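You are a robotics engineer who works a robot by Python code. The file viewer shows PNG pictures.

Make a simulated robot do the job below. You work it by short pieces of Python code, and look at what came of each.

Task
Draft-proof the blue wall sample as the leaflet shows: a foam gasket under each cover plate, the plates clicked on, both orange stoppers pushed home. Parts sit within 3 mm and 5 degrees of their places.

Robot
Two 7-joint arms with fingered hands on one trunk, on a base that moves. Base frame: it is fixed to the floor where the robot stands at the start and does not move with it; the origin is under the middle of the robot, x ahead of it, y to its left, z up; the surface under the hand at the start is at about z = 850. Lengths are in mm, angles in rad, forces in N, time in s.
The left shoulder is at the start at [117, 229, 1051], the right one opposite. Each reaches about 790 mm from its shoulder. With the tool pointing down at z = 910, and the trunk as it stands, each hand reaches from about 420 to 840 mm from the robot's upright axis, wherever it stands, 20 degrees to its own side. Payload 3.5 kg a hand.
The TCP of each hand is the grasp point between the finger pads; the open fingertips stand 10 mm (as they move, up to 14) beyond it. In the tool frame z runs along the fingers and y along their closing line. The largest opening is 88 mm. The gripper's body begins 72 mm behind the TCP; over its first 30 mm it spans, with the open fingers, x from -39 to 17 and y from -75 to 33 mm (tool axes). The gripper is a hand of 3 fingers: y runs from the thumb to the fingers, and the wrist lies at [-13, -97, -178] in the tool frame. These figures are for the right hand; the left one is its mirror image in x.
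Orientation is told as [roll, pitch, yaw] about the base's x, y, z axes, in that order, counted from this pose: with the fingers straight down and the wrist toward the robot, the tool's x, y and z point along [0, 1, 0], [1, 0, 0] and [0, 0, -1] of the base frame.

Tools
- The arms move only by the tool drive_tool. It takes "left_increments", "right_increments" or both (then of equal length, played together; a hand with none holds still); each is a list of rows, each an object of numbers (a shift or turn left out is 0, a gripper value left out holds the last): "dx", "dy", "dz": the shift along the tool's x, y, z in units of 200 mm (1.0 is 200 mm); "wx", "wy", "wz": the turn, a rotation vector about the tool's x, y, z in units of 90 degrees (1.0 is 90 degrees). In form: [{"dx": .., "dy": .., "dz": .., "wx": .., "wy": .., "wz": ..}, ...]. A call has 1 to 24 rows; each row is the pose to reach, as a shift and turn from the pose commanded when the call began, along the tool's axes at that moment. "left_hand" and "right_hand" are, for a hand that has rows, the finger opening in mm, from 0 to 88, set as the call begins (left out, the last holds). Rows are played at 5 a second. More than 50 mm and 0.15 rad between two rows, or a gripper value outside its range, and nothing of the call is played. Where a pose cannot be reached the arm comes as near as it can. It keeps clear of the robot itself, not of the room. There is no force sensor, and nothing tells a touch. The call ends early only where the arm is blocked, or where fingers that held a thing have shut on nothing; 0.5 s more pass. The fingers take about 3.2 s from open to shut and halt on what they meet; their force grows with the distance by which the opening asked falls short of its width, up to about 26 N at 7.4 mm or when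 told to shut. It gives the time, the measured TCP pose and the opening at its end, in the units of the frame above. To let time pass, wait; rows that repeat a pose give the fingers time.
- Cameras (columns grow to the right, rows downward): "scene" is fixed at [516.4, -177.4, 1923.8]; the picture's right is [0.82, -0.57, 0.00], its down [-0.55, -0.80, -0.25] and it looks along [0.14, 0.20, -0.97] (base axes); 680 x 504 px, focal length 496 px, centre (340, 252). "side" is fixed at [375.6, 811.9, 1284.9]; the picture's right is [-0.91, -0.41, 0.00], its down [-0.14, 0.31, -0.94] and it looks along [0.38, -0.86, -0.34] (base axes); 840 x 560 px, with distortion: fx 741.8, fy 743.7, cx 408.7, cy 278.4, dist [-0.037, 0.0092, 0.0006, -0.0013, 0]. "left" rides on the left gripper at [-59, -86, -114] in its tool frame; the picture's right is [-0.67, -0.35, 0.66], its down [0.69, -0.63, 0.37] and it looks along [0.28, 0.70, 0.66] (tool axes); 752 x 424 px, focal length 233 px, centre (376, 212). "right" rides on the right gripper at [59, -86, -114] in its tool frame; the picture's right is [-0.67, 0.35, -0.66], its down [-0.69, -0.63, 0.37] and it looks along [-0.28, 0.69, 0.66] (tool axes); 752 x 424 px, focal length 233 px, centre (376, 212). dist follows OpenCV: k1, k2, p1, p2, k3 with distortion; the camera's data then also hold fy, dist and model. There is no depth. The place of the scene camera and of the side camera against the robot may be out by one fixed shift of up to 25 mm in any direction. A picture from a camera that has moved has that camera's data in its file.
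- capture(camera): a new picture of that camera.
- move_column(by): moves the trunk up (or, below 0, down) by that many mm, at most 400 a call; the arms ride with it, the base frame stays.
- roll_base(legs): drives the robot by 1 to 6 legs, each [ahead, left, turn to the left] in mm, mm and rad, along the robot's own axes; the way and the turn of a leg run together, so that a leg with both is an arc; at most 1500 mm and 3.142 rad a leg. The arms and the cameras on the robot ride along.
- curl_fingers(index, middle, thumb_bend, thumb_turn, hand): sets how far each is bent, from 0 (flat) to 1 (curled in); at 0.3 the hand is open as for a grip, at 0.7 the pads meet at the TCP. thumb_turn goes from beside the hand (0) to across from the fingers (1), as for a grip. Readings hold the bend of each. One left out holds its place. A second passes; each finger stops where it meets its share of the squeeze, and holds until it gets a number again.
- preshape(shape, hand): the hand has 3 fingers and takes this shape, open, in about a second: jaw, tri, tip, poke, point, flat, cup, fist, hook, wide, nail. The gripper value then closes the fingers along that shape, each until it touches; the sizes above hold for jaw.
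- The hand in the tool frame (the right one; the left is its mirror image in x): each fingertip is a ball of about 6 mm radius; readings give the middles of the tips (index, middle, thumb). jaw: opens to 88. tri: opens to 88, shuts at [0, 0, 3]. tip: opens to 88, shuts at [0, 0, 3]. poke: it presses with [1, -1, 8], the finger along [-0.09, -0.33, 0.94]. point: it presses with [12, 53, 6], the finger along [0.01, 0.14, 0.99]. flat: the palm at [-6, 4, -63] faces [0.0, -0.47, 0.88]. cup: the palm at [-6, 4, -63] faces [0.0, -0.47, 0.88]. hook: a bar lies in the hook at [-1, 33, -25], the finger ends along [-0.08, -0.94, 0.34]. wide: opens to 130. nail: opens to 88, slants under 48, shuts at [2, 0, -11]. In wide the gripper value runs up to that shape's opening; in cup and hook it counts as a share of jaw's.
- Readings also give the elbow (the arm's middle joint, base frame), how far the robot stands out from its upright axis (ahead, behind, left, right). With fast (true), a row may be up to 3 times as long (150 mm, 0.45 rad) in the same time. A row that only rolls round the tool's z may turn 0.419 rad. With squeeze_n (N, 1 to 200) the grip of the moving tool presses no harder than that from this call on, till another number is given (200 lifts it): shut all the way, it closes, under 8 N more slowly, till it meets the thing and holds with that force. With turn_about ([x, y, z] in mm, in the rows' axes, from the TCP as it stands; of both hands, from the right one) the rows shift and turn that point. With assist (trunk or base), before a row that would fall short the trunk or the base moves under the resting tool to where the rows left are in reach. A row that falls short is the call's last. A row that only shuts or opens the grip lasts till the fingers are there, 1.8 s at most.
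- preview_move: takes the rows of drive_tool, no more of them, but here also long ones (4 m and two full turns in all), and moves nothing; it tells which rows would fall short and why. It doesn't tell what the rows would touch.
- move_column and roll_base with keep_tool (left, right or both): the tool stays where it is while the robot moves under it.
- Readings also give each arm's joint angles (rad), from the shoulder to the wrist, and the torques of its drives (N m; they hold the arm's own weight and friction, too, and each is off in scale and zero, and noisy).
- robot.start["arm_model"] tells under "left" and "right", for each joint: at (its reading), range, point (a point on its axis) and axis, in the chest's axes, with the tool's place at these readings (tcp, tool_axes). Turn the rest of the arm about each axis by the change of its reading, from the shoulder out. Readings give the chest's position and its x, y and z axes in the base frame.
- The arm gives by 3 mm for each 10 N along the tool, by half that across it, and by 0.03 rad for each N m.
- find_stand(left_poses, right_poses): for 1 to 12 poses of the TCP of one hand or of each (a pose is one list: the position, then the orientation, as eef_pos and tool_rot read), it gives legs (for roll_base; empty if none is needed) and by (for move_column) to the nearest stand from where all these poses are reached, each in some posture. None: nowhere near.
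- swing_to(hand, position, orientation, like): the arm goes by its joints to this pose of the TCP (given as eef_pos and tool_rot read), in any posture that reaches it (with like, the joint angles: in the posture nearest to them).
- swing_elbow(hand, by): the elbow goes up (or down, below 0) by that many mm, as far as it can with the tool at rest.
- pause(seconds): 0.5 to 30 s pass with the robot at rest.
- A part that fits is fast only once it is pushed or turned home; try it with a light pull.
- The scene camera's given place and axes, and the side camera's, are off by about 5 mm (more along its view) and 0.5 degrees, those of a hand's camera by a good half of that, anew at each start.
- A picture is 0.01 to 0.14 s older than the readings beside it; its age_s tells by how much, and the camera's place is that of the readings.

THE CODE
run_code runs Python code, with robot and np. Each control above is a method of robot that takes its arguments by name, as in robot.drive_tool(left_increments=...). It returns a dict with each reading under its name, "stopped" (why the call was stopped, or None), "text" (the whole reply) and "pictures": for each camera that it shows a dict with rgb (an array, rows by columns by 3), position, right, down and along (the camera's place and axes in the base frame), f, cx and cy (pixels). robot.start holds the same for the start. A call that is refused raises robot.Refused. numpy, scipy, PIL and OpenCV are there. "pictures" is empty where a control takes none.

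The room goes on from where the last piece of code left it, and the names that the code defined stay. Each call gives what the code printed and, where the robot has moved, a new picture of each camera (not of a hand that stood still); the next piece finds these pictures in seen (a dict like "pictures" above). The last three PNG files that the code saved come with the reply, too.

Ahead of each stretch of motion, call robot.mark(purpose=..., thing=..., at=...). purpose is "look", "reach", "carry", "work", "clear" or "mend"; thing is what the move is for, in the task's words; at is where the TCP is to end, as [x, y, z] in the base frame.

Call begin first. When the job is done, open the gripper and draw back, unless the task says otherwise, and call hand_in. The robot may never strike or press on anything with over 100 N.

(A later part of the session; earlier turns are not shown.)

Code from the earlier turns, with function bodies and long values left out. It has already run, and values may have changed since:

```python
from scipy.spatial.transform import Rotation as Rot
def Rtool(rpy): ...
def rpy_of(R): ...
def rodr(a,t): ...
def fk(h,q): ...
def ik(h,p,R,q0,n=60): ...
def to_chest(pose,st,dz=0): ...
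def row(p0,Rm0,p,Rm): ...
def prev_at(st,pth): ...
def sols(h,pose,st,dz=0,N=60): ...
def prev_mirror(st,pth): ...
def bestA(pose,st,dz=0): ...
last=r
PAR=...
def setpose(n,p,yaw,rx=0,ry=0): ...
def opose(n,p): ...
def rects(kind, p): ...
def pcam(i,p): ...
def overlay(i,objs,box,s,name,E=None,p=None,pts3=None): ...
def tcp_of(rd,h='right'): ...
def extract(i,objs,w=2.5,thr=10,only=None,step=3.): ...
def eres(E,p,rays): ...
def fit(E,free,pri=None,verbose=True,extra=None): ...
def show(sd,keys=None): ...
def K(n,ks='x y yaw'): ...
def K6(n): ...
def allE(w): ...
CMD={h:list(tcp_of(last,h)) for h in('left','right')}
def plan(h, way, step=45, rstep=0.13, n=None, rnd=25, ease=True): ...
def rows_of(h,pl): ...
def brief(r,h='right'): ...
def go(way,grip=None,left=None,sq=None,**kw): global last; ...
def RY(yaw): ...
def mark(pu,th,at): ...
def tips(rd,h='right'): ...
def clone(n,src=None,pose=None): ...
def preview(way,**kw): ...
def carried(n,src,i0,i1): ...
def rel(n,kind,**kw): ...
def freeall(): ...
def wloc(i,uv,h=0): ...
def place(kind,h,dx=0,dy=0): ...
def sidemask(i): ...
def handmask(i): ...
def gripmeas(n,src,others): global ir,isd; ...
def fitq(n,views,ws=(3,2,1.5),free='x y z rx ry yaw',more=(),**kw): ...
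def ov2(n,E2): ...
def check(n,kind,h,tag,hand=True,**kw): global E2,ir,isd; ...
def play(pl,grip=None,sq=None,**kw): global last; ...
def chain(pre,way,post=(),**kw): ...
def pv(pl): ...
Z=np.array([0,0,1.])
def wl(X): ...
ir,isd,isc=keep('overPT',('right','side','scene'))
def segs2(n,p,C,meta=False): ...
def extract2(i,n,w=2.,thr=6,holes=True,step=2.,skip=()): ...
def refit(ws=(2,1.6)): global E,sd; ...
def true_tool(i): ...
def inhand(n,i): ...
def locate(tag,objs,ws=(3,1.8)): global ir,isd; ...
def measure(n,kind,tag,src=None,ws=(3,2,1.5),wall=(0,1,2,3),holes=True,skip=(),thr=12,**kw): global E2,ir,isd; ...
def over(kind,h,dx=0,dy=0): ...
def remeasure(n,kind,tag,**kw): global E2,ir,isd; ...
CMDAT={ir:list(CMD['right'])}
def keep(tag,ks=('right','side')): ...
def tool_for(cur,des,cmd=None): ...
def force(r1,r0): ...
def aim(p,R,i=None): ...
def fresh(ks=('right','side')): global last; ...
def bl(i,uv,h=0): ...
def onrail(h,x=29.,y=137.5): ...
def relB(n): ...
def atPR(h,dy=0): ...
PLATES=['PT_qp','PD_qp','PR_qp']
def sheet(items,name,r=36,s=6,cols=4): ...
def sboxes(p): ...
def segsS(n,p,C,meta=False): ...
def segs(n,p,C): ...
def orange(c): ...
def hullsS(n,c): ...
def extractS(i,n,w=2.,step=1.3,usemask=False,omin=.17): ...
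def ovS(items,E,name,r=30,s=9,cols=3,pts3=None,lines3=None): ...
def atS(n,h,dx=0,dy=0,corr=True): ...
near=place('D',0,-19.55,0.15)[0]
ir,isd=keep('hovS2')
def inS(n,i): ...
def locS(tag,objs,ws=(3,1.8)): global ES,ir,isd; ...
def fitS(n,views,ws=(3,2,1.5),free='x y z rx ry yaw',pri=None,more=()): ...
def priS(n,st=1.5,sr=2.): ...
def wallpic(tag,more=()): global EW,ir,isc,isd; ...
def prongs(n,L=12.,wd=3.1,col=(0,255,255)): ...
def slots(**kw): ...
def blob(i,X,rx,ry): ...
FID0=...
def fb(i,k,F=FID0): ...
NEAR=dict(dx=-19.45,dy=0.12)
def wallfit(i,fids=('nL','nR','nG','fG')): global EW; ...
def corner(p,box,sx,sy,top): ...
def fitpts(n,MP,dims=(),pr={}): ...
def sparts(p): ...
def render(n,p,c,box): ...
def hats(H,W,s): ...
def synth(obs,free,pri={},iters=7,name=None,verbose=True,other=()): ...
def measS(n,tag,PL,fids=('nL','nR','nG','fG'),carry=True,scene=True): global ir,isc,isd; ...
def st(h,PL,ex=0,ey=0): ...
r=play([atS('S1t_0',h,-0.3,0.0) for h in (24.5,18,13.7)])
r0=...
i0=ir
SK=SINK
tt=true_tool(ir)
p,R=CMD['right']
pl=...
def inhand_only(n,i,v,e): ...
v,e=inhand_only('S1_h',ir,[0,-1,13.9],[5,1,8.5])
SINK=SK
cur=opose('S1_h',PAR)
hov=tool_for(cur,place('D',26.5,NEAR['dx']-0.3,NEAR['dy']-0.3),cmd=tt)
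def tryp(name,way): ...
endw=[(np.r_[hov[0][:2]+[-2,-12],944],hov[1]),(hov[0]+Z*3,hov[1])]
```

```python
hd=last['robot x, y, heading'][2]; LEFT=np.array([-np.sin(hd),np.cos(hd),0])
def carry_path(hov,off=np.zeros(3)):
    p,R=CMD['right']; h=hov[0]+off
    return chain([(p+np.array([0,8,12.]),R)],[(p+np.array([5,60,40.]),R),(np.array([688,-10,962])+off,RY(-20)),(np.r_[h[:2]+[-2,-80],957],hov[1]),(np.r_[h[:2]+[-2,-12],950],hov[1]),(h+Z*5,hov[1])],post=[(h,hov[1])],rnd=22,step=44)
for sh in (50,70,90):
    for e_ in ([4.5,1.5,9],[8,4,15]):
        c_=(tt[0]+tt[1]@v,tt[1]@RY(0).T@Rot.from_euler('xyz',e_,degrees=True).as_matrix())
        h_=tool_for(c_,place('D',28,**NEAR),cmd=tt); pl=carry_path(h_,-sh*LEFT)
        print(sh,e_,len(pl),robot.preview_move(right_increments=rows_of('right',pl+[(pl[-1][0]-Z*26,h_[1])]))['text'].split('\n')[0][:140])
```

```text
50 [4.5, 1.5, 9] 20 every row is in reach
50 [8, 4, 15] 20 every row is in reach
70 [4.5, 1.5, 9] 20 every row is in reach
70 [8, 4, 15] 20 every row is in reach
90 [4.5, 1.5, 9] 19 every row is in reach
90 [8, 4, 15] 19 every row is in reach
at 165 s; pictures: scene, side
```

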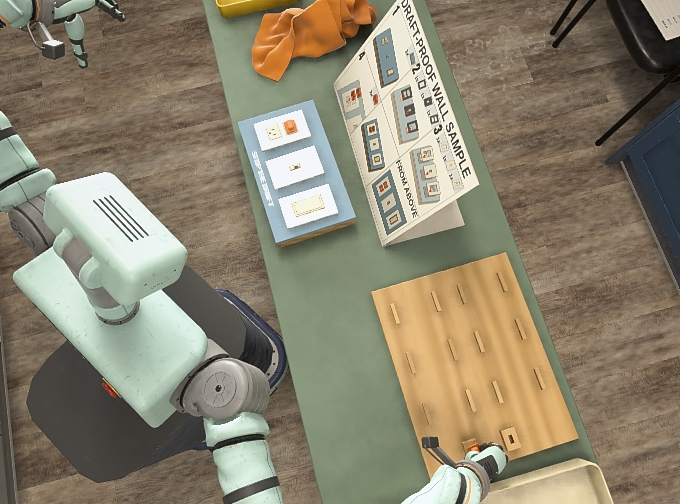

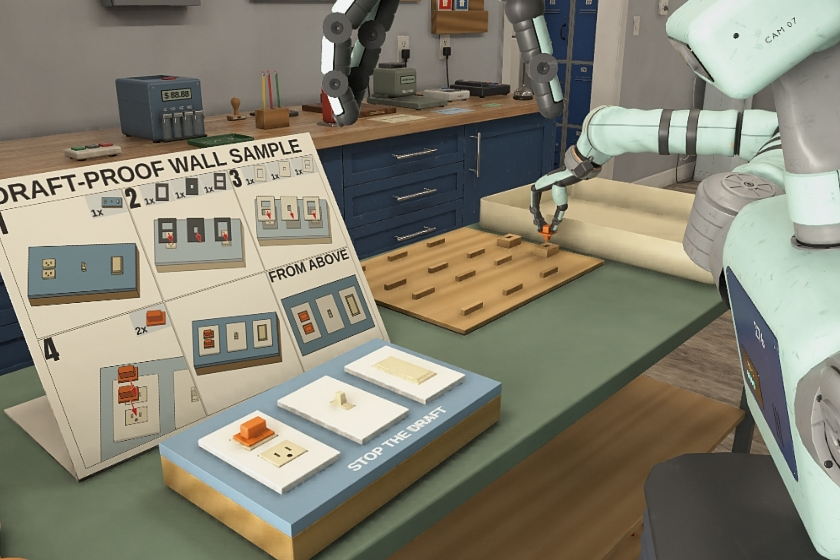

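```python
mark('carry','second orange stopper',near+Z*41)
b0=np.array(last['robot x, y, heading'])
r=robot.roll_base(legs=[[0,70,0]]); last=r; b1=np.array(r['robot x, y, heading']); print(b0,b1,r['stopped'])
Q=Rot.from_euler('z',b1[2]-b0[2]).as_matrix()
for h in ('right','left'): CMD[h]=[np.r_[b1[:2],0]+Q@(CMD[h][0]-np.r_[b0[:2],0]),Q@CMD[h][1]]
brief(r)
```

```text
[180.   107.9    0.23] [165.4  178.6    0.23] None
t 166.4 stopped None pos [ 636.3 -362.4  911.1] rpy [ -0.11   0.06 -17.99] err [-0.37 -2.01  1.62] [-0.15  0.05  0.3 ] w 6.8 tips [[6.8, 7.6, 4.1], [-8.6, 8.8, 3.1], [0.1, -11.4, 2.6]] 
   q [1.93, 2.555, -1.768, 1.915, 1.833, -1.065, 0.641] tau [-0.84, -1.63, 6.22, -0.93, -0.11, 0.28, 0.03] elbow [250.8, -301.2, 1097.5] chest [224.8, 193.2, 1030.6]
at 166 s; pictures: scene, right, left, side
```

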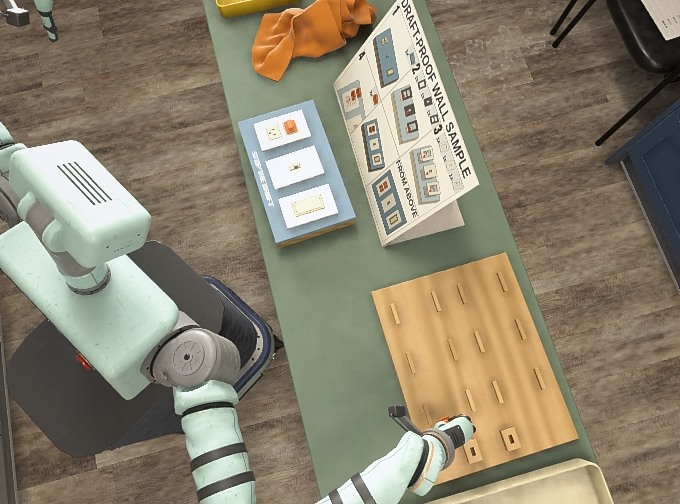

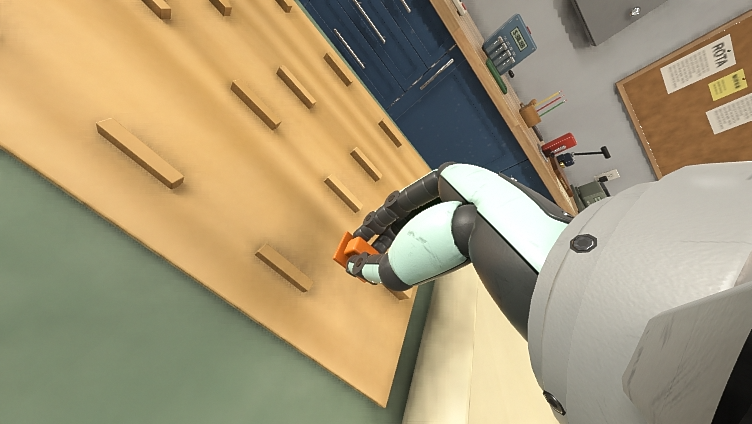

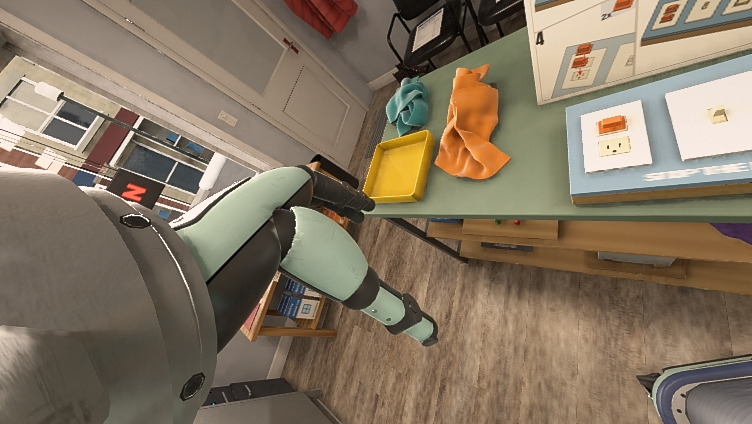

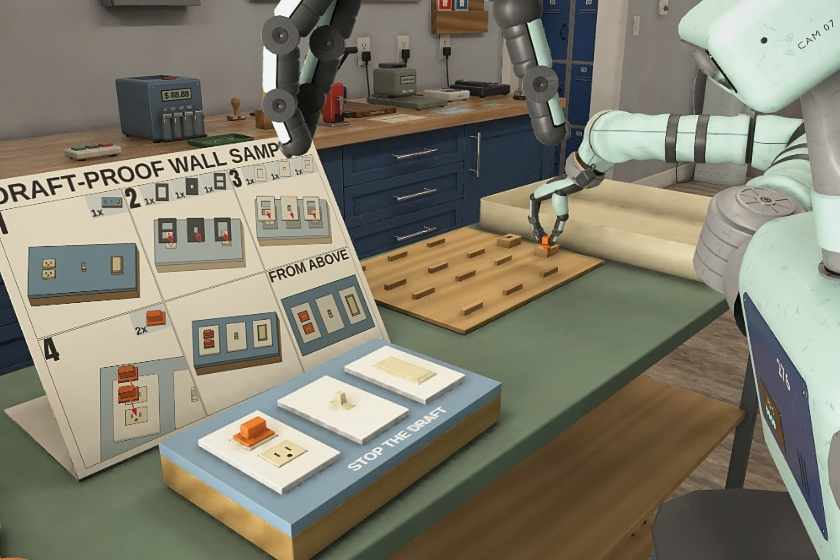

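```python
locS('rolled',[],ws=(5,3,1.8)); SINK=None; v,e=inhand_only('S1_h',ir,v,e); SINK=SK
print(true_tool(ir)[0],CMD['right'][0])
ovS([(ir,'S1_h',40),(isd,'S1_h',22)],[],'a.png',r=40,s=9,lines3=prongs('S1_h'))
```

```text
pic154 0=-0.14(0.42) 1=1.15(0.56) 2=-0.15(0.43) 3=0.16(0.07) 4=0.01(0.10) 5=0.15(0.07)
S1_h in tool [ 0.4  -1.34 14.08] rot [2.94 2.49 6.17]
[ 634.55 -361.28  909.74] [ 636.67 -360.39  909.48]
at 166 s; pictures: a.png
```

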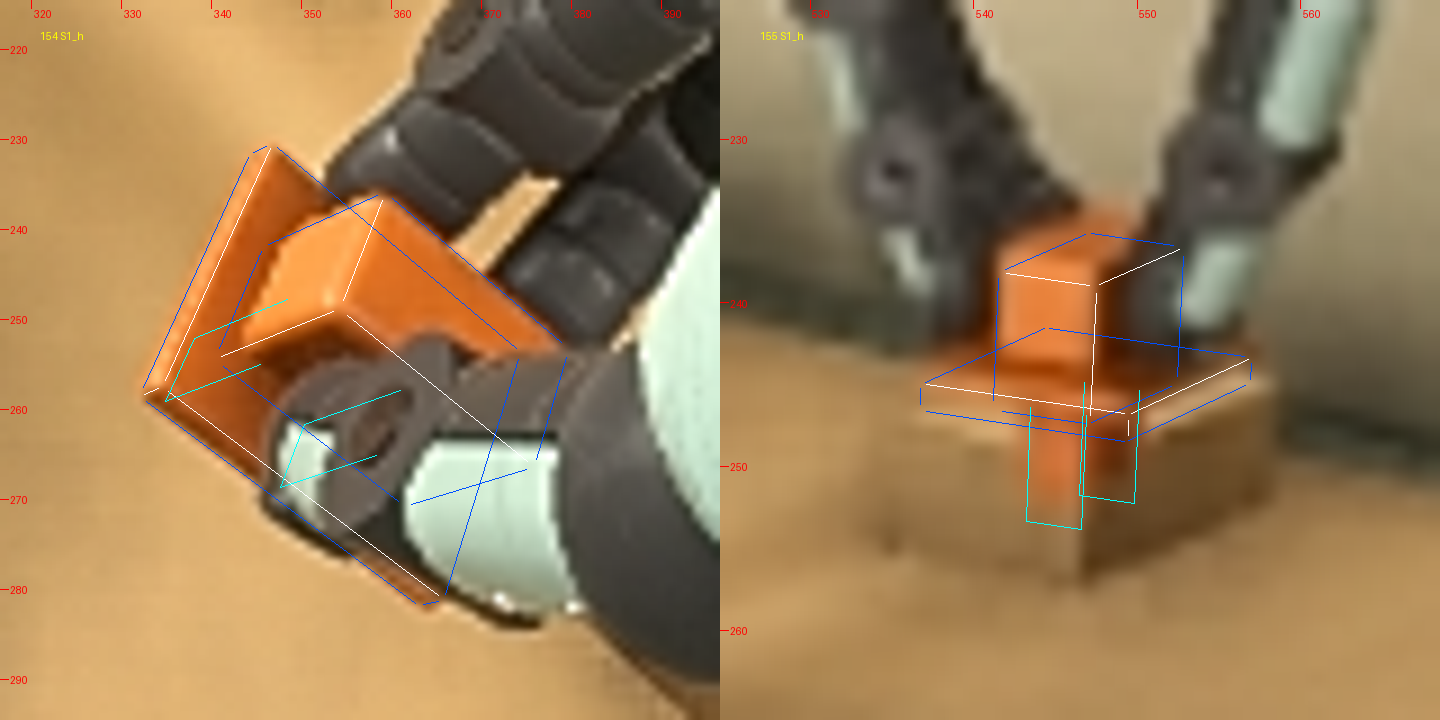

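```python
tt=true_tool(ir); cur=opose('S1_h',PAR)
hov=tool_for(cur,place('D',26.5,NEAR['dx']-0.3,NEAR['dy']-0.5),cmd=tt)
pl=carry_path(hov); print(np.array([x[0] for x in pl]).round(0))
if pv(pl+[(hov[0]-Z*25,hov[1])]): play(pl)
```

```text
[[ 637. -352.  921.]
 [ 638. -334.  931.]
 [ 643. -296.  948.]
 [ 649. -255.  951.]
 [ 656. -213.  953.]
 [ 662. -171.  955.]
 [ 669. -130.  957.]
 [ 676.  -88.  959.]
 [ 682.  -46.  960.]
 [ 688.   -4.  962.]
 [ 689.   38.  961.]
 [ 690.   80.  960.]
 [ 691.  122.  960.]
 [ 692.  164.  959.]
 [ 693.  207.  958.]
 [ 695.  249.  957.]
 [ 695.  291.  955.]
 [ 696.  333.  950.]
 [ 697.  352.  943.]
 [ 697.  352.  938.]]
21 every row is in reach
t 171.0 stopped None pos [693.8 353.6 938.1] rpy [ -2.75  -3.15 -21.66] err [-3.35  1.53  0.34] [-0.22 -0.3   0.21] w 7.2 tips [[5.9, 6.8, 4.5], [-9.4, 8.4, 1.6], [0.1, -12.2, 1.7]] 
   q [2.264, 0.389, -1.569, 1.422, 2.168, -2.176, 2.794] tau [13.13, 5.98, 5.22, -2.14, -0.46, -0.24, 0.01] elbow [589.3, 101.5, 1153.7] chest [223.9, 195.0, 1031.6]
at 171 s; pictures: scene, right, side
```

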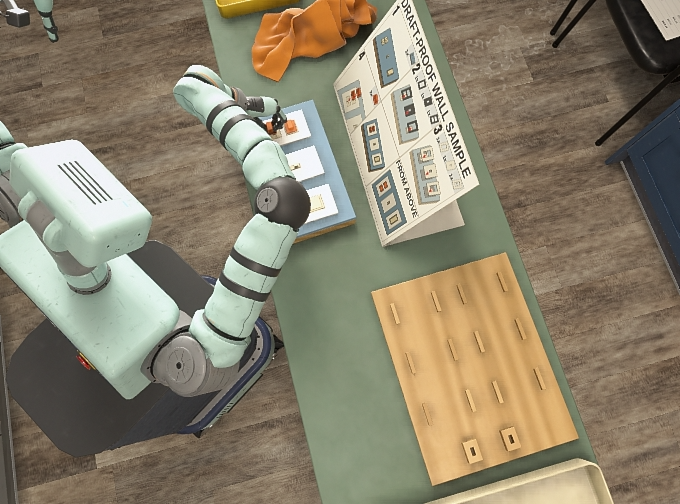

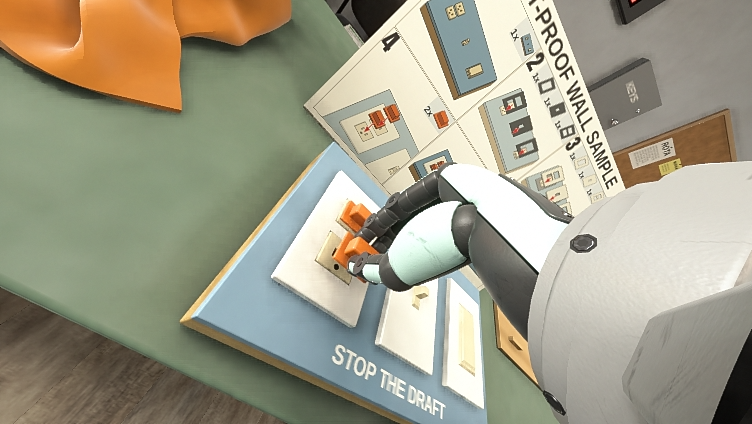

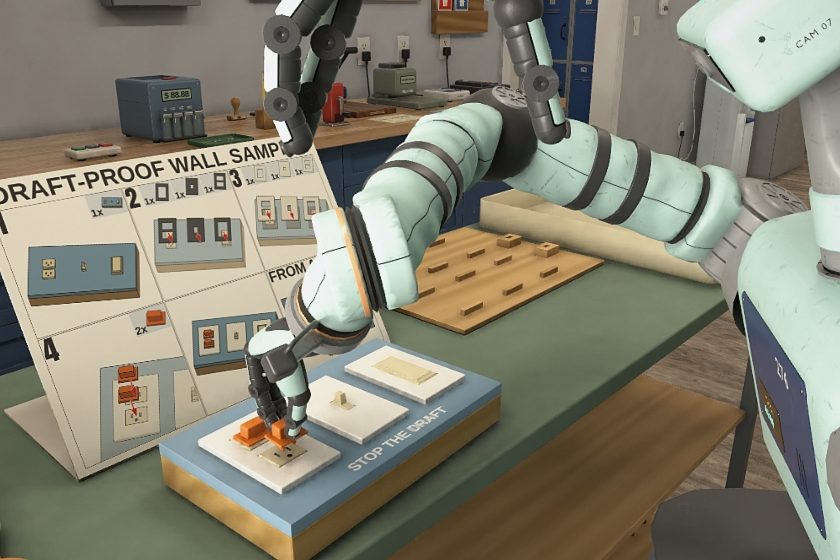

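```python
measS('S1_h','hovS1w',NEAR,fids=('nG',))
overlay(ir,['W']+PLATES,(90,160,510,424),3.6,'b.png',EW)
```

```text
n 263 median |r| 0.122 >1px 0.023
pic156 0=0.19(0.30) 1=-0.80(0.39) 2=1.02(0.26) 3=-0.04(0.08) 4=-0.01(0.08) 5=-0.09(0.06)
{'nG': None}
carried: S1_h rel. to place [-5.06 -0.28 26.15] rot [-0.24 -0.24  0.22]
iters 10 cost 1636 last step 0.05
S1_h x=691.67(0.10) y=353.19(0.12) z=923.81(0.12) rx=-2.51(0.33) ry=-2.16(0.42) yaw=-18.24(0.27)
S1_h rel. to place [-5.2  -0.74 26.69] rot [-2.51 -2.16 -2.4 ]
S1_h in tool [-0.1  -1.4  13.56] rot [0.54 0.73 3.44]
prong tips rel. to slots [-4.77 -1.28  6.11] TCP [-4.45 -0.03 40.28]
at 171 s; pictures: a.png, b.png
```

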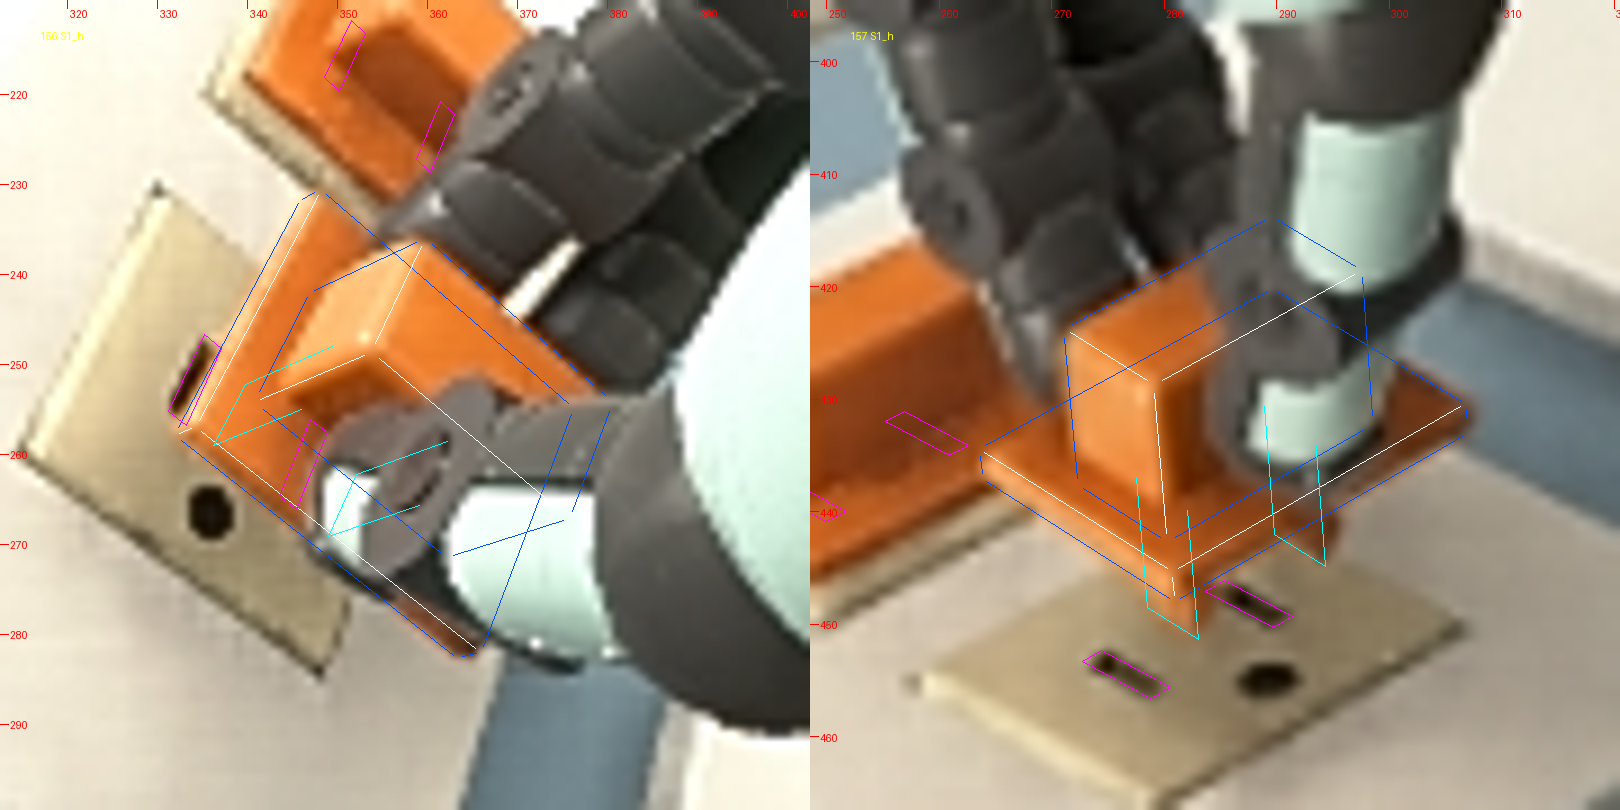

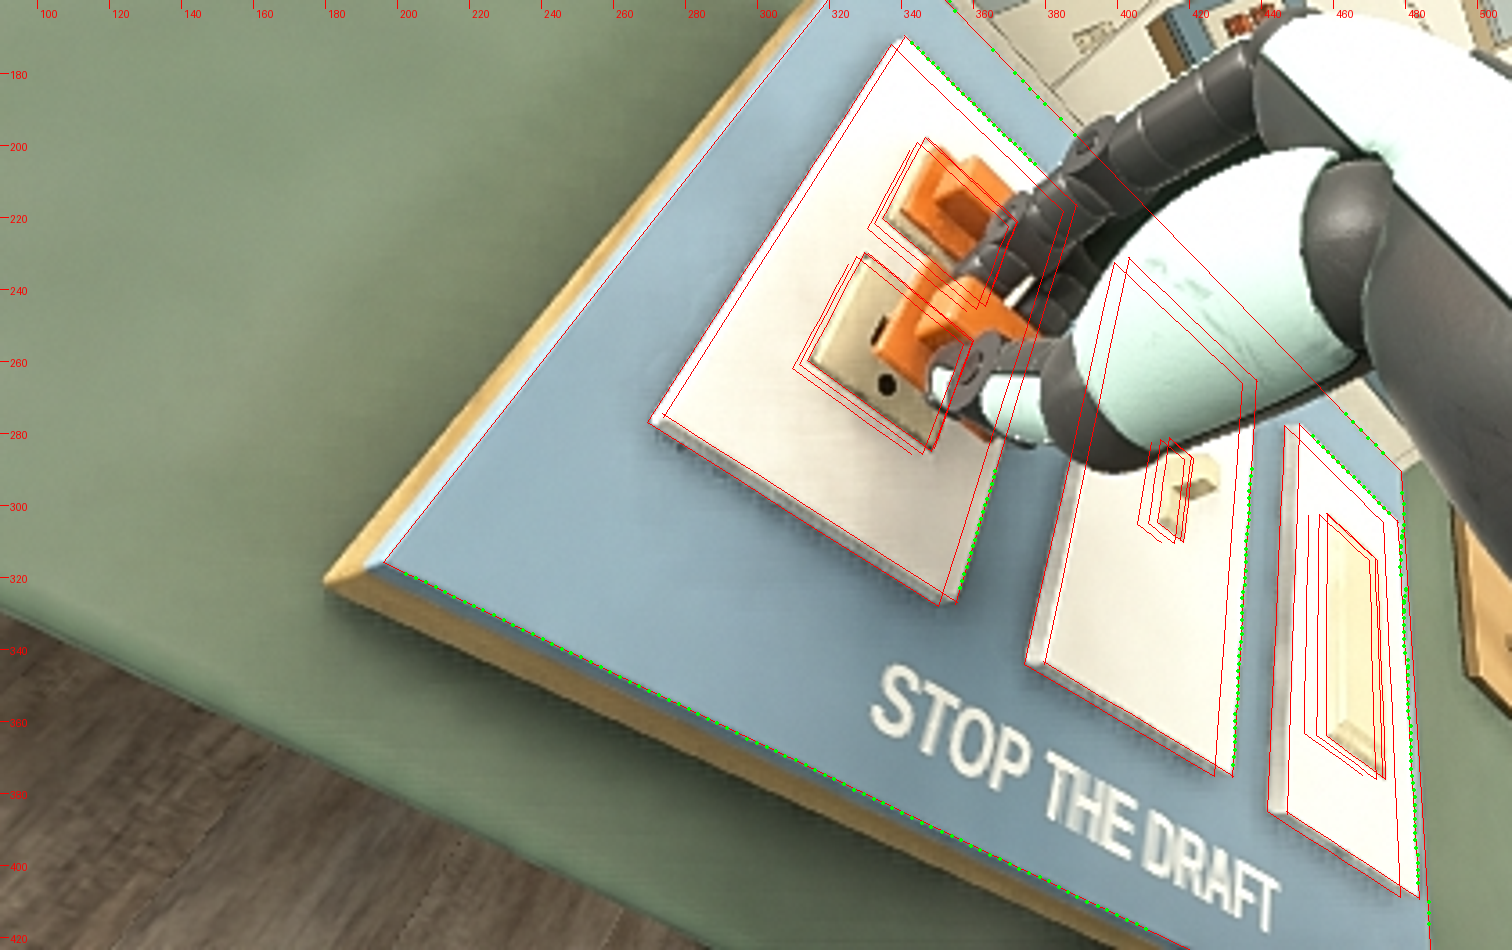

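```python
def fb(i,k,F=FID0): return blob(i,F[k],*((3.4,3.6) if k[1]=='G' else (5.8,3.0)))
wallfit(ir,('nG',)); synth([(ir,'S1_h'),(isd,'S1_h'),(isc,'S1_h')],K('S1_h','x y z rx ry yaw'),pri=priS('S1_h',2,4),iters=12); rel('S1_h','D',**NEAR); inS('S1_h',ir)
cur=opose('S1_h',PAR); IFREE=ir; r0=last; CF=(cur,CMDAT[ir])
pl=[st(h,NEAR,-2.5,0.6) for h in (25.3,23.2)]
if pv(pl+[st(2,NEAR,-2.5,0.6)]): r=play(pl); force(r,r0)
```

```text
n 262 median |r| 0.124 >1px 0.023
pic156 0=0.09(0.26) 1=-0.67(0.27) 2=1.08(0.21) 3=-0.06(0.07) 4=-0.03(0.07) 5=-0.09(0.06)
{'nG': [0.06, -0.02]}
iters 4 cost 1651 last step 0.05
S1_h x=691.58(0.10) y=353.23(0.12) z=923.87(0.12) rx=-2.56(0.32) ry=-2.24(0.40) yaw=-18.34(0.26)
S1_h rel. to place [-5.31 -0.72 26.75] rot [-2.56 -2.24 -2.5 ]
S1_h in tool [-0.03 -1.49 13.39] rot [0.5  0.68 3.34]
3 every row is in reach
t 172.5 stopped None pos [695.7 351.7 934.1] rpy [ -0.4   -0.34 -19.25] err [-4.91 -0.38  0.11] [-0.13  0.11  0.14] w 7.0 tips [[5.9, 6.8, 4.5], [-9.4, 8.4, 1.6], [0.1, -12.2, 1.7]] 
   q [2.217, 0.443, -1.518, 1.475, 2.096, -2.119, 2.744] tau [13.88, 5.54, 5.32, -1.72, -0.38, -0.29, 0.06] elbow [601.7, 82.8, 1144.9] chest [224.3, 195.0, 1031.6]
force on hand [ 1.38  0.22 -1.16]
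at 173 s; pictures: scene, right, side
```

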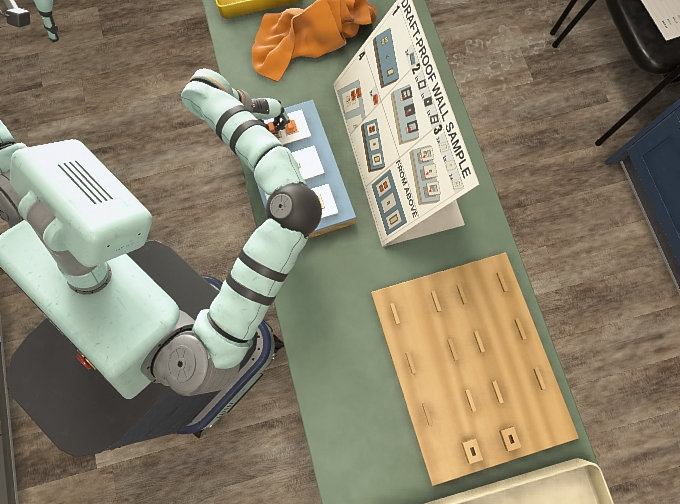

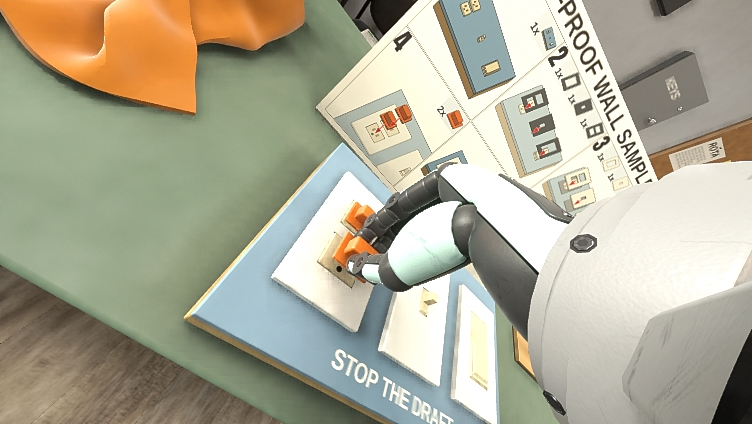

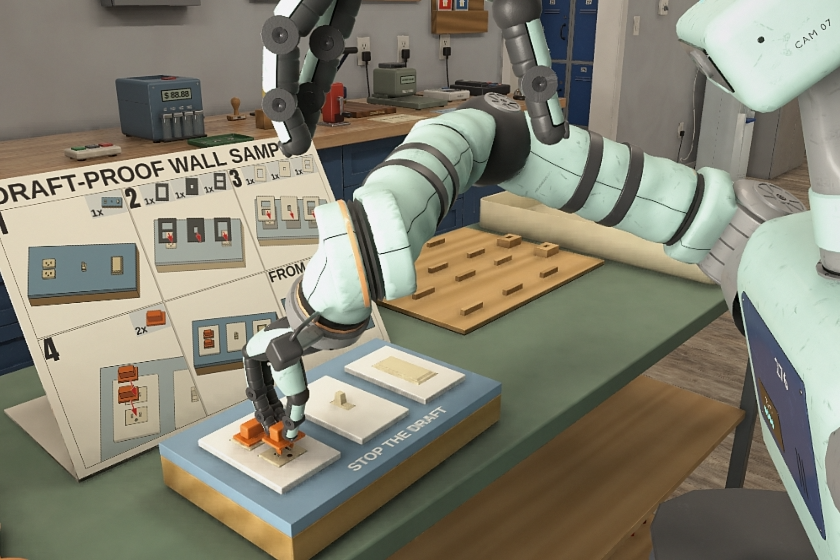

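```python
measS('S1_h','lowS1',NEAR,fids=('nG',))
```

```text
n 300 median |r| 0.146 >1px 0.013
pic159 0=-0.13(0.25) 1=0.13(0.27) 2=0.36(0.20) 3=0.13(0.07) 4=-0.04(0.07) 5=0.02(0.06)
{'nG': [0.01, -0.03]}
carried: S1_h rel. to place [-2.41 -0.44 22.47] rot [-0.15  0.28 -0.04]
iters 9 cost 1528 last step 0.04
S1_h x=694.27(0.09) y=353.18(0.10) z=919.93(0.11) rx=-0.21(0.32) ry=0.31(0.43) yaw=-17.12(0.25)
S1_h rel. to place [-2.7  -0.04 22.81] rot [-0.21  0.31 -1.29]
S1_h in tool [ 0.34 -1.8  13.04] rot [0.43 0.72 2.09]
prong tips rel. to slots [-2.77 -0.08  2.21] TCP [-1.01 -0.34 35.87]
at 173 s; pictures: a.png
```

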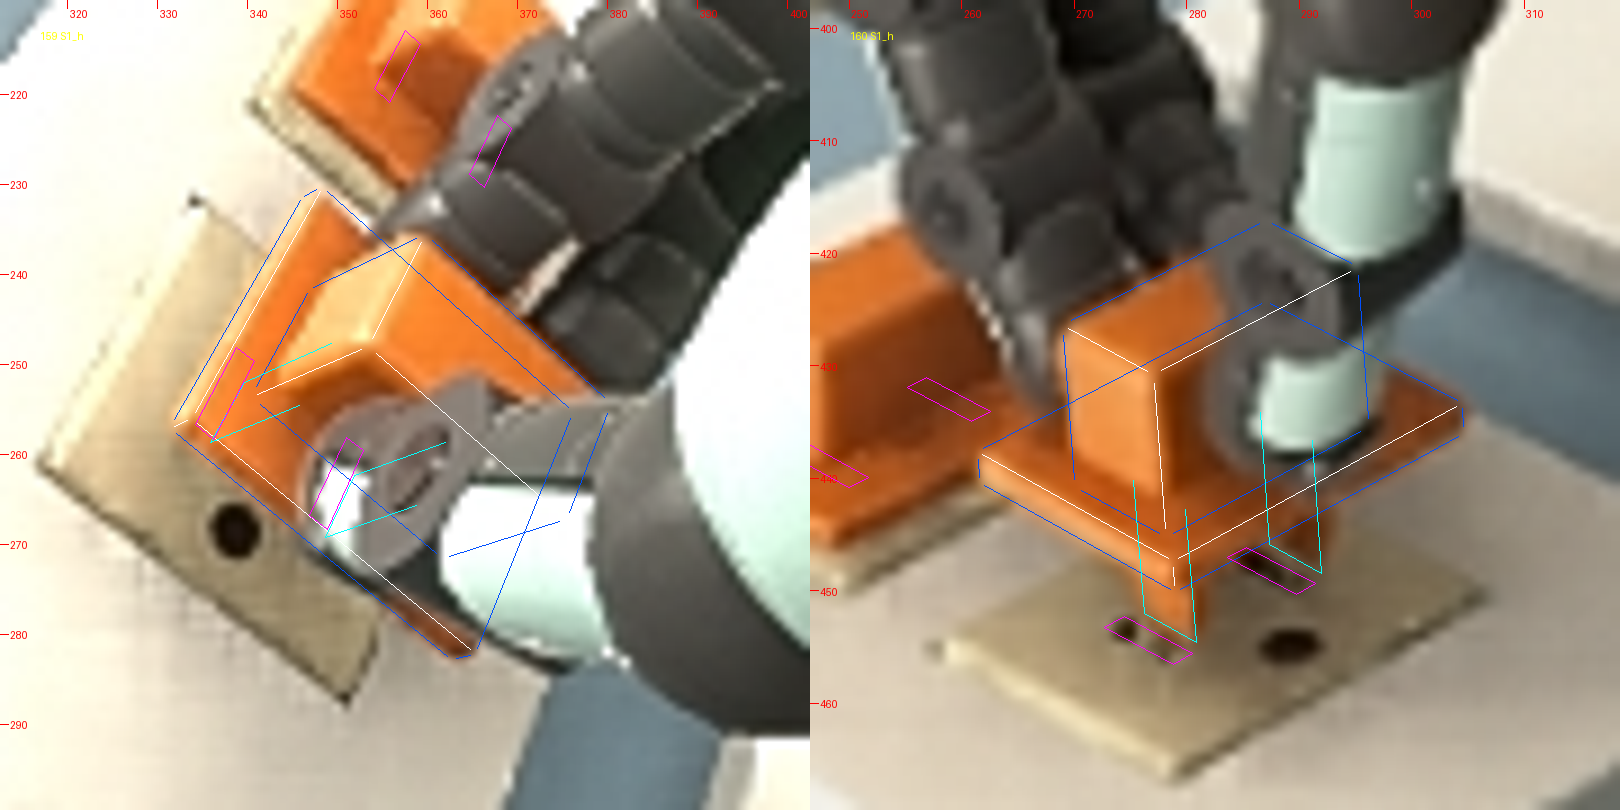

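```python
cur=opose('S1_h',PAR); IFREE=ir; r0=last; CF=(cur,CMDAT[ir])
r=play([st(22.4,NEAR,-1.0,0),st(21.9,NEAR,-0.3,0)]); force(r,r0)
```

```text
t 173.2 stopped None pos [699.5 351.  932.4] rpy [ -0.29  -0.92 -17.76] err [-3.36 -0.58 -0.72] [-0.32 -0.12  0.34] w 7.0 tips [[5.9, 6.8, 4.5], [-9.4, 8.4, 1.6], [0.1, -12.2, 1.7]] 
   q [2.206, 0.45, -1.51, 1.487, 2.065, -2.11, 2.721] tau [13.42, 5.54, 5.51, -1.47, -0.43, -0.21, 0.04] elbow [603.0, 81.3, 1141.9] chest [224.3, 194.9, 1031.6]
force on hand [-0.16 -0.34  0.62]
at 173 s; pictures: scene, side
```

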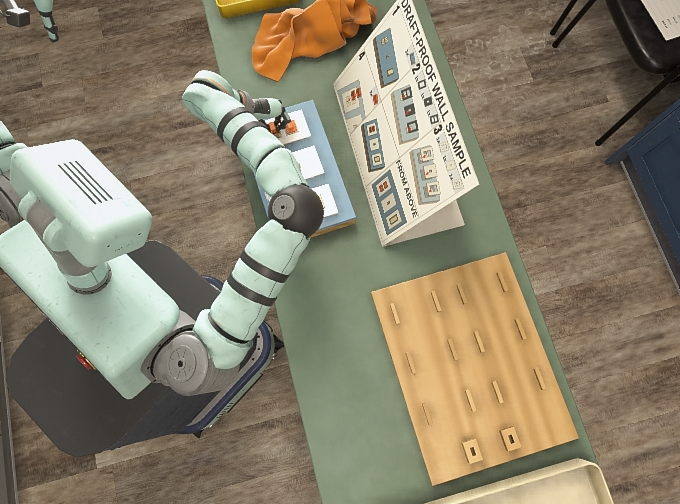

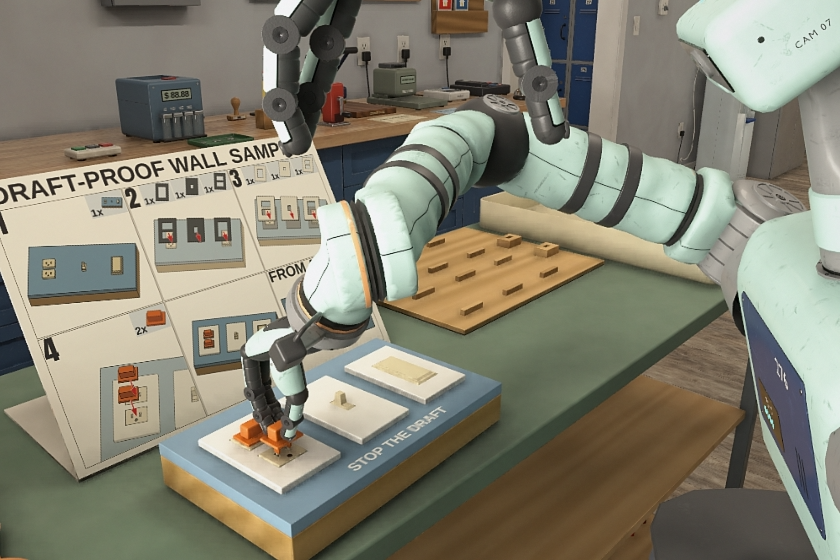

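```python
measS('S1_h','lowS1b',NEAR,fids=('nG',))
```

```text
n 300 median |r| 0.121 >1px 0.007
pic162 0=0.67(0.24) 1=-0.72(0.26) 2=0.10(0.19) 3=0.05(0.07) 4=-0.16(0.07) 5=-0.01(0.06)
{'nG': [0.07, -0.02]}
carried: S1_h rel. to place [-0.19  0.01 22.31] rot [ 0.01 -0.19  0.07]
iters 3 cost 1517 last step 0.04
S1_h x=696.80(0.09) y=352.44(0.10) z=919.22(0.11) rx=-0.01(0.31) ry=-0.04(0.39) yaw=-15.79(0.24)
S1_h rel. to place [-0.06 -0.06 22.1 ] rot [-0.01 -0.04  0.04]
S1_h in tool [ 0.29 -1.67 13.26] rot [0.41 0.87 2.06]
prong tips rel. to slots [-0.05 -0.06  1.5 ] TCP [ 1.39 -0.31 35.39]
at 173 s; pictures: a.png
```

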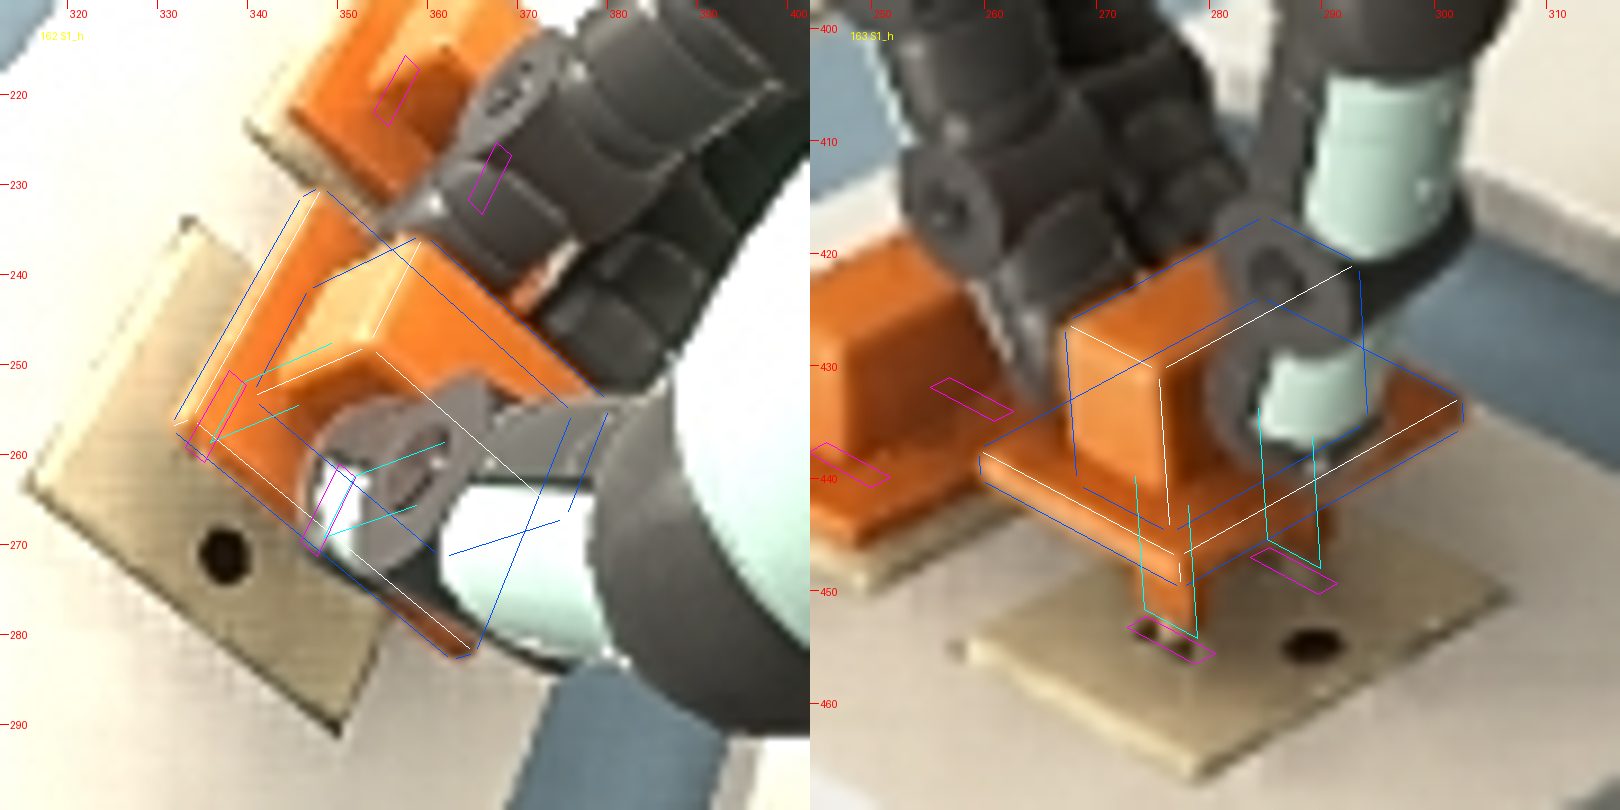

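```python
cur=opose('S1_h',PAR); IFREE=ir; rF=last; CF=(cur,CMDAT[ir])
mark('work','second orange stopper',st(8.6,NEAR)[0]-np.array([3.5,0,0]))
r=play([st(h,NEAR) for h in (21,19.5,17.5)]); F=force(r,rF)
fresh(('right','side','scene')); measS('S1_h','inS1',NEAR,fids=())
hh=wl(opose('S1_h',PAR)[0])[2]
if F[2]<3 and hh<19.2:
    r=play([st(h,NEAR) for h in (14.5,11.5,8.5,5.5,2.8)]); force(r,rF)
```

```text
t 174.1 stopped None pos [699.1 349.7 927.1] rpy [ -0.29  -0.8  -17.76] err [-3.85 -1.91 -1.41] [-0.3  -0.05  0.38] w 7.0 tips [[5.9, 6.8, 4.5], [-9.4, 8.4, 1.6], [0.1, -12.2, 1.7]] 
   q [2.196, 0.449, -1.513, 1.489, 2.053, -2.103, 2.723] tau [13.83, 5.13, 5.23, -2.04, -0.49, -0.36, 0.06] elbow [602.0, 83.4, 1141.6] chest [224.2, 194.9, 1031.6]
force on hand [-0.61 -0.63 -0.12]
n 278 median |r| 0.113 >1px 0.014
pic165 0=-0.18(0.28) 1=-1.37(0.37) 2=-1.00(0.22) 3=-0.00(0.08) 4=-0.05(0.08) 5=0.01(0.06)
{}
carried: S1_h rel. to place [ 0.53  0.   17.26] rot [0.03 0.02 0.04]
iters 7 cost 1308 last step 0.05
S1_h x=697.40(0.10) y=352.28(0.10) z=914.16(0.12) rx=0.24(0.35) ry=0.27(0.40) yaw=-15.46(0.27)
S1_h rel. to place [ 0.55 -0.04 17.04] rot [0.24 0.27 0.38]
S1_h in tool [ 0.25 -1.65 13.48] rot [0.63 1.12 2.4 ]
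prong tips rel. to slots [ 0.5   0.01 -3.56] TCP [ 2.   -0.26 30.55]
t 175.3 stopped None pos [698.6 351.5 919.9] rpy [  0.    -0.97 -17.82] err [-4.35 -0.11  6.09] [-0.08 -0.3   0.33] w 7.1 tips [[5.9, 6.8, 4.5], [-9.4, 8.4, 1.6], [0.1, -12.2, 1.7]] 
   q [2.182, 0.443, -1.522, 1.496, 2.028, -2.087, 2.731] tau [6.87, 2.34, 1.73, 0.44, 1.22, 0.88, -0.12] elbow [603.3, 80.5, 1138.2] chest [223.4, 194.2, 1030.9]
force on hand [ 1.4   0.8  14.43]
at 175 s; pictures: scene, right, side, a.png
```

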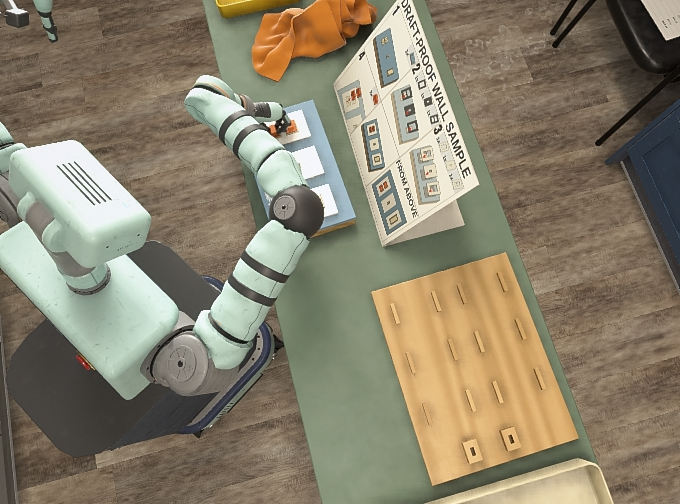

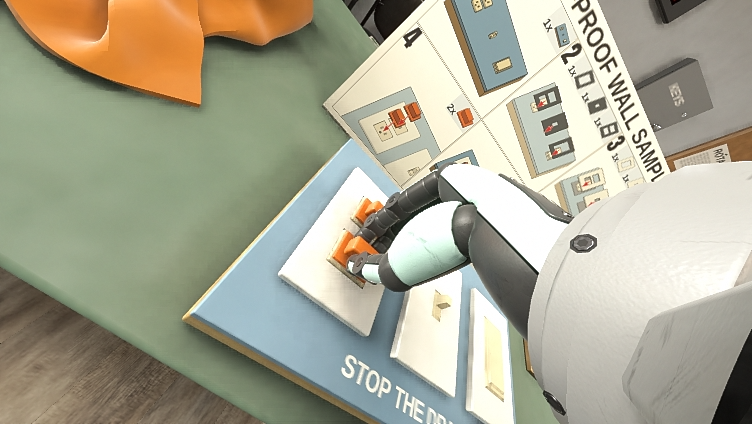

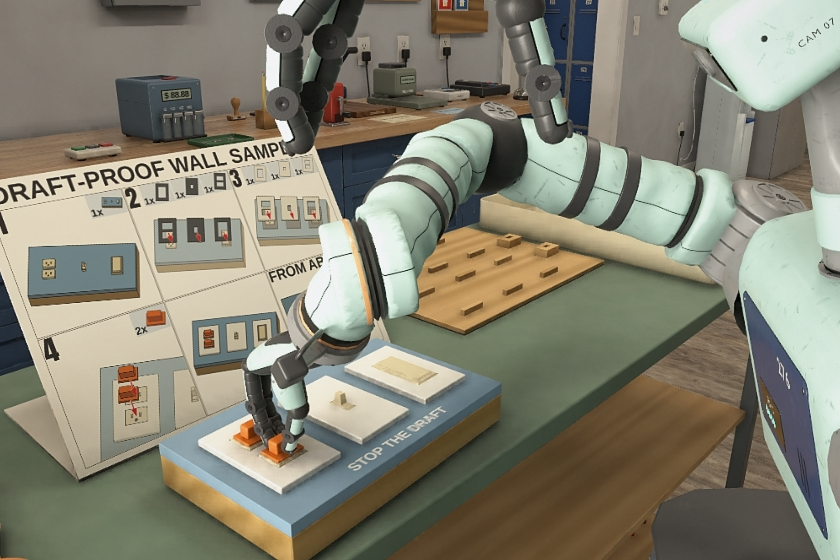

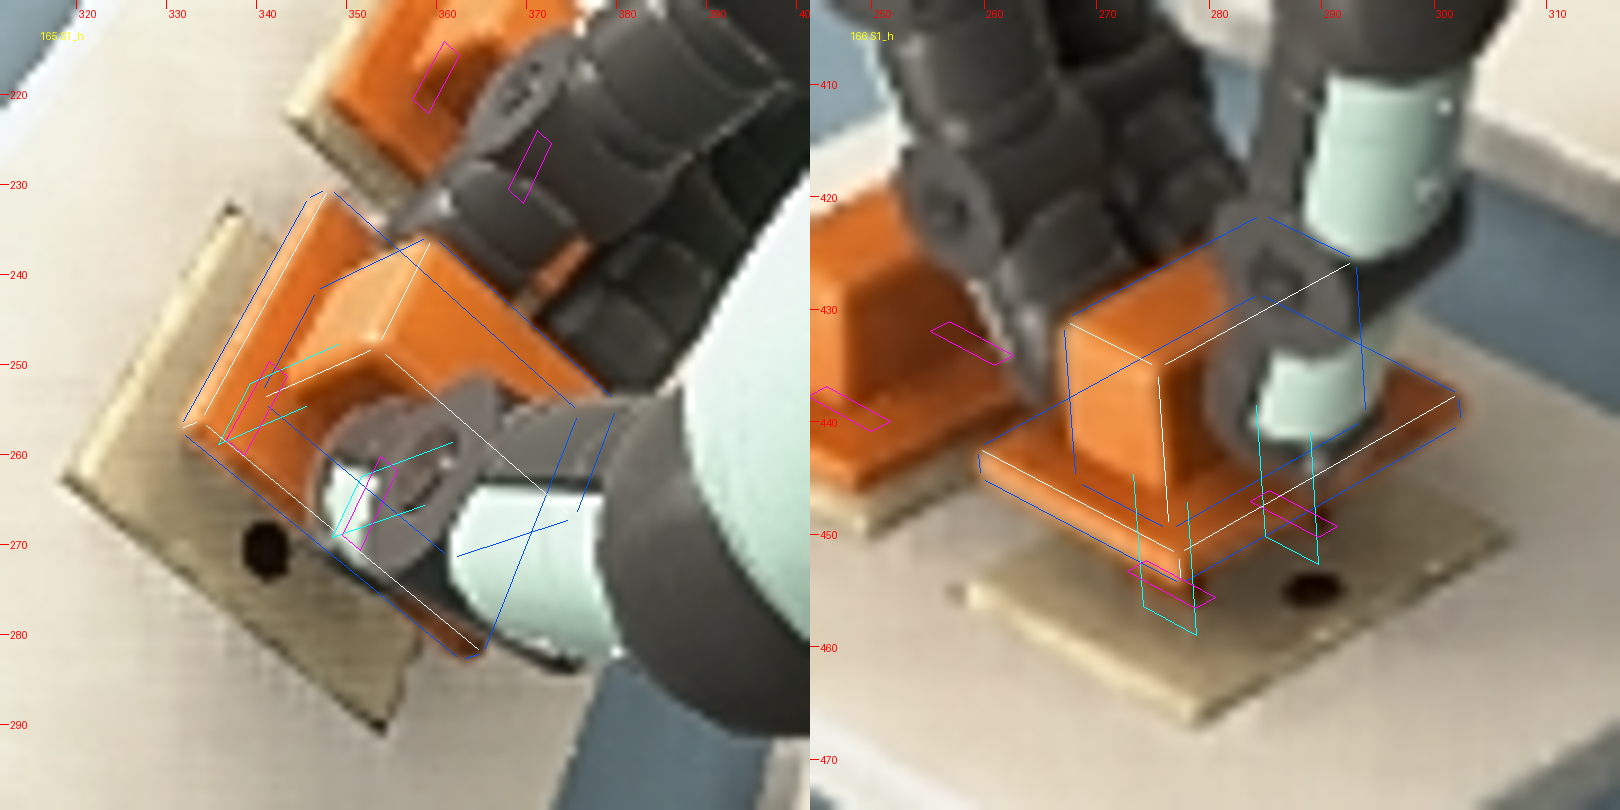

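```python
measS('S1_h','pushS1',NEAR,fids=())
```

```text
n 259 median |r| 0.15 >1px 0.046
pic168 0=-0.75(0.27) 1=-0.83(0.38) 2=-0.03(0.22) 3=0.08(0.08) 4=-0.07(0.08) 5=-0.11(0.06)
{}
carried: S1_h rel. to place [-0.01 -0.13  8.31] rot [ 0.41 -0.05  0.38]
iters 7 cost 1421 last step 0.06
S1_h x=696.66(0.10) y=352.87(0.11) z=905.97(0.11) rx=1.24(0.37) ry=0.51(0.43) yaw=-15.27(0.29)
S1_h rel. to place [-0.32  0.32  8.85] rot [1.24 0.51 0.56]
S1_h in tool [ 0.68 -1.97 12.93] rot [1.46 1.67 2.58]
prong tips rel. to slots [ -0.43   0.58 -11.75] TCP [ 1.36 -0.39 21.82]
at 175 s; pictures: a.png
```

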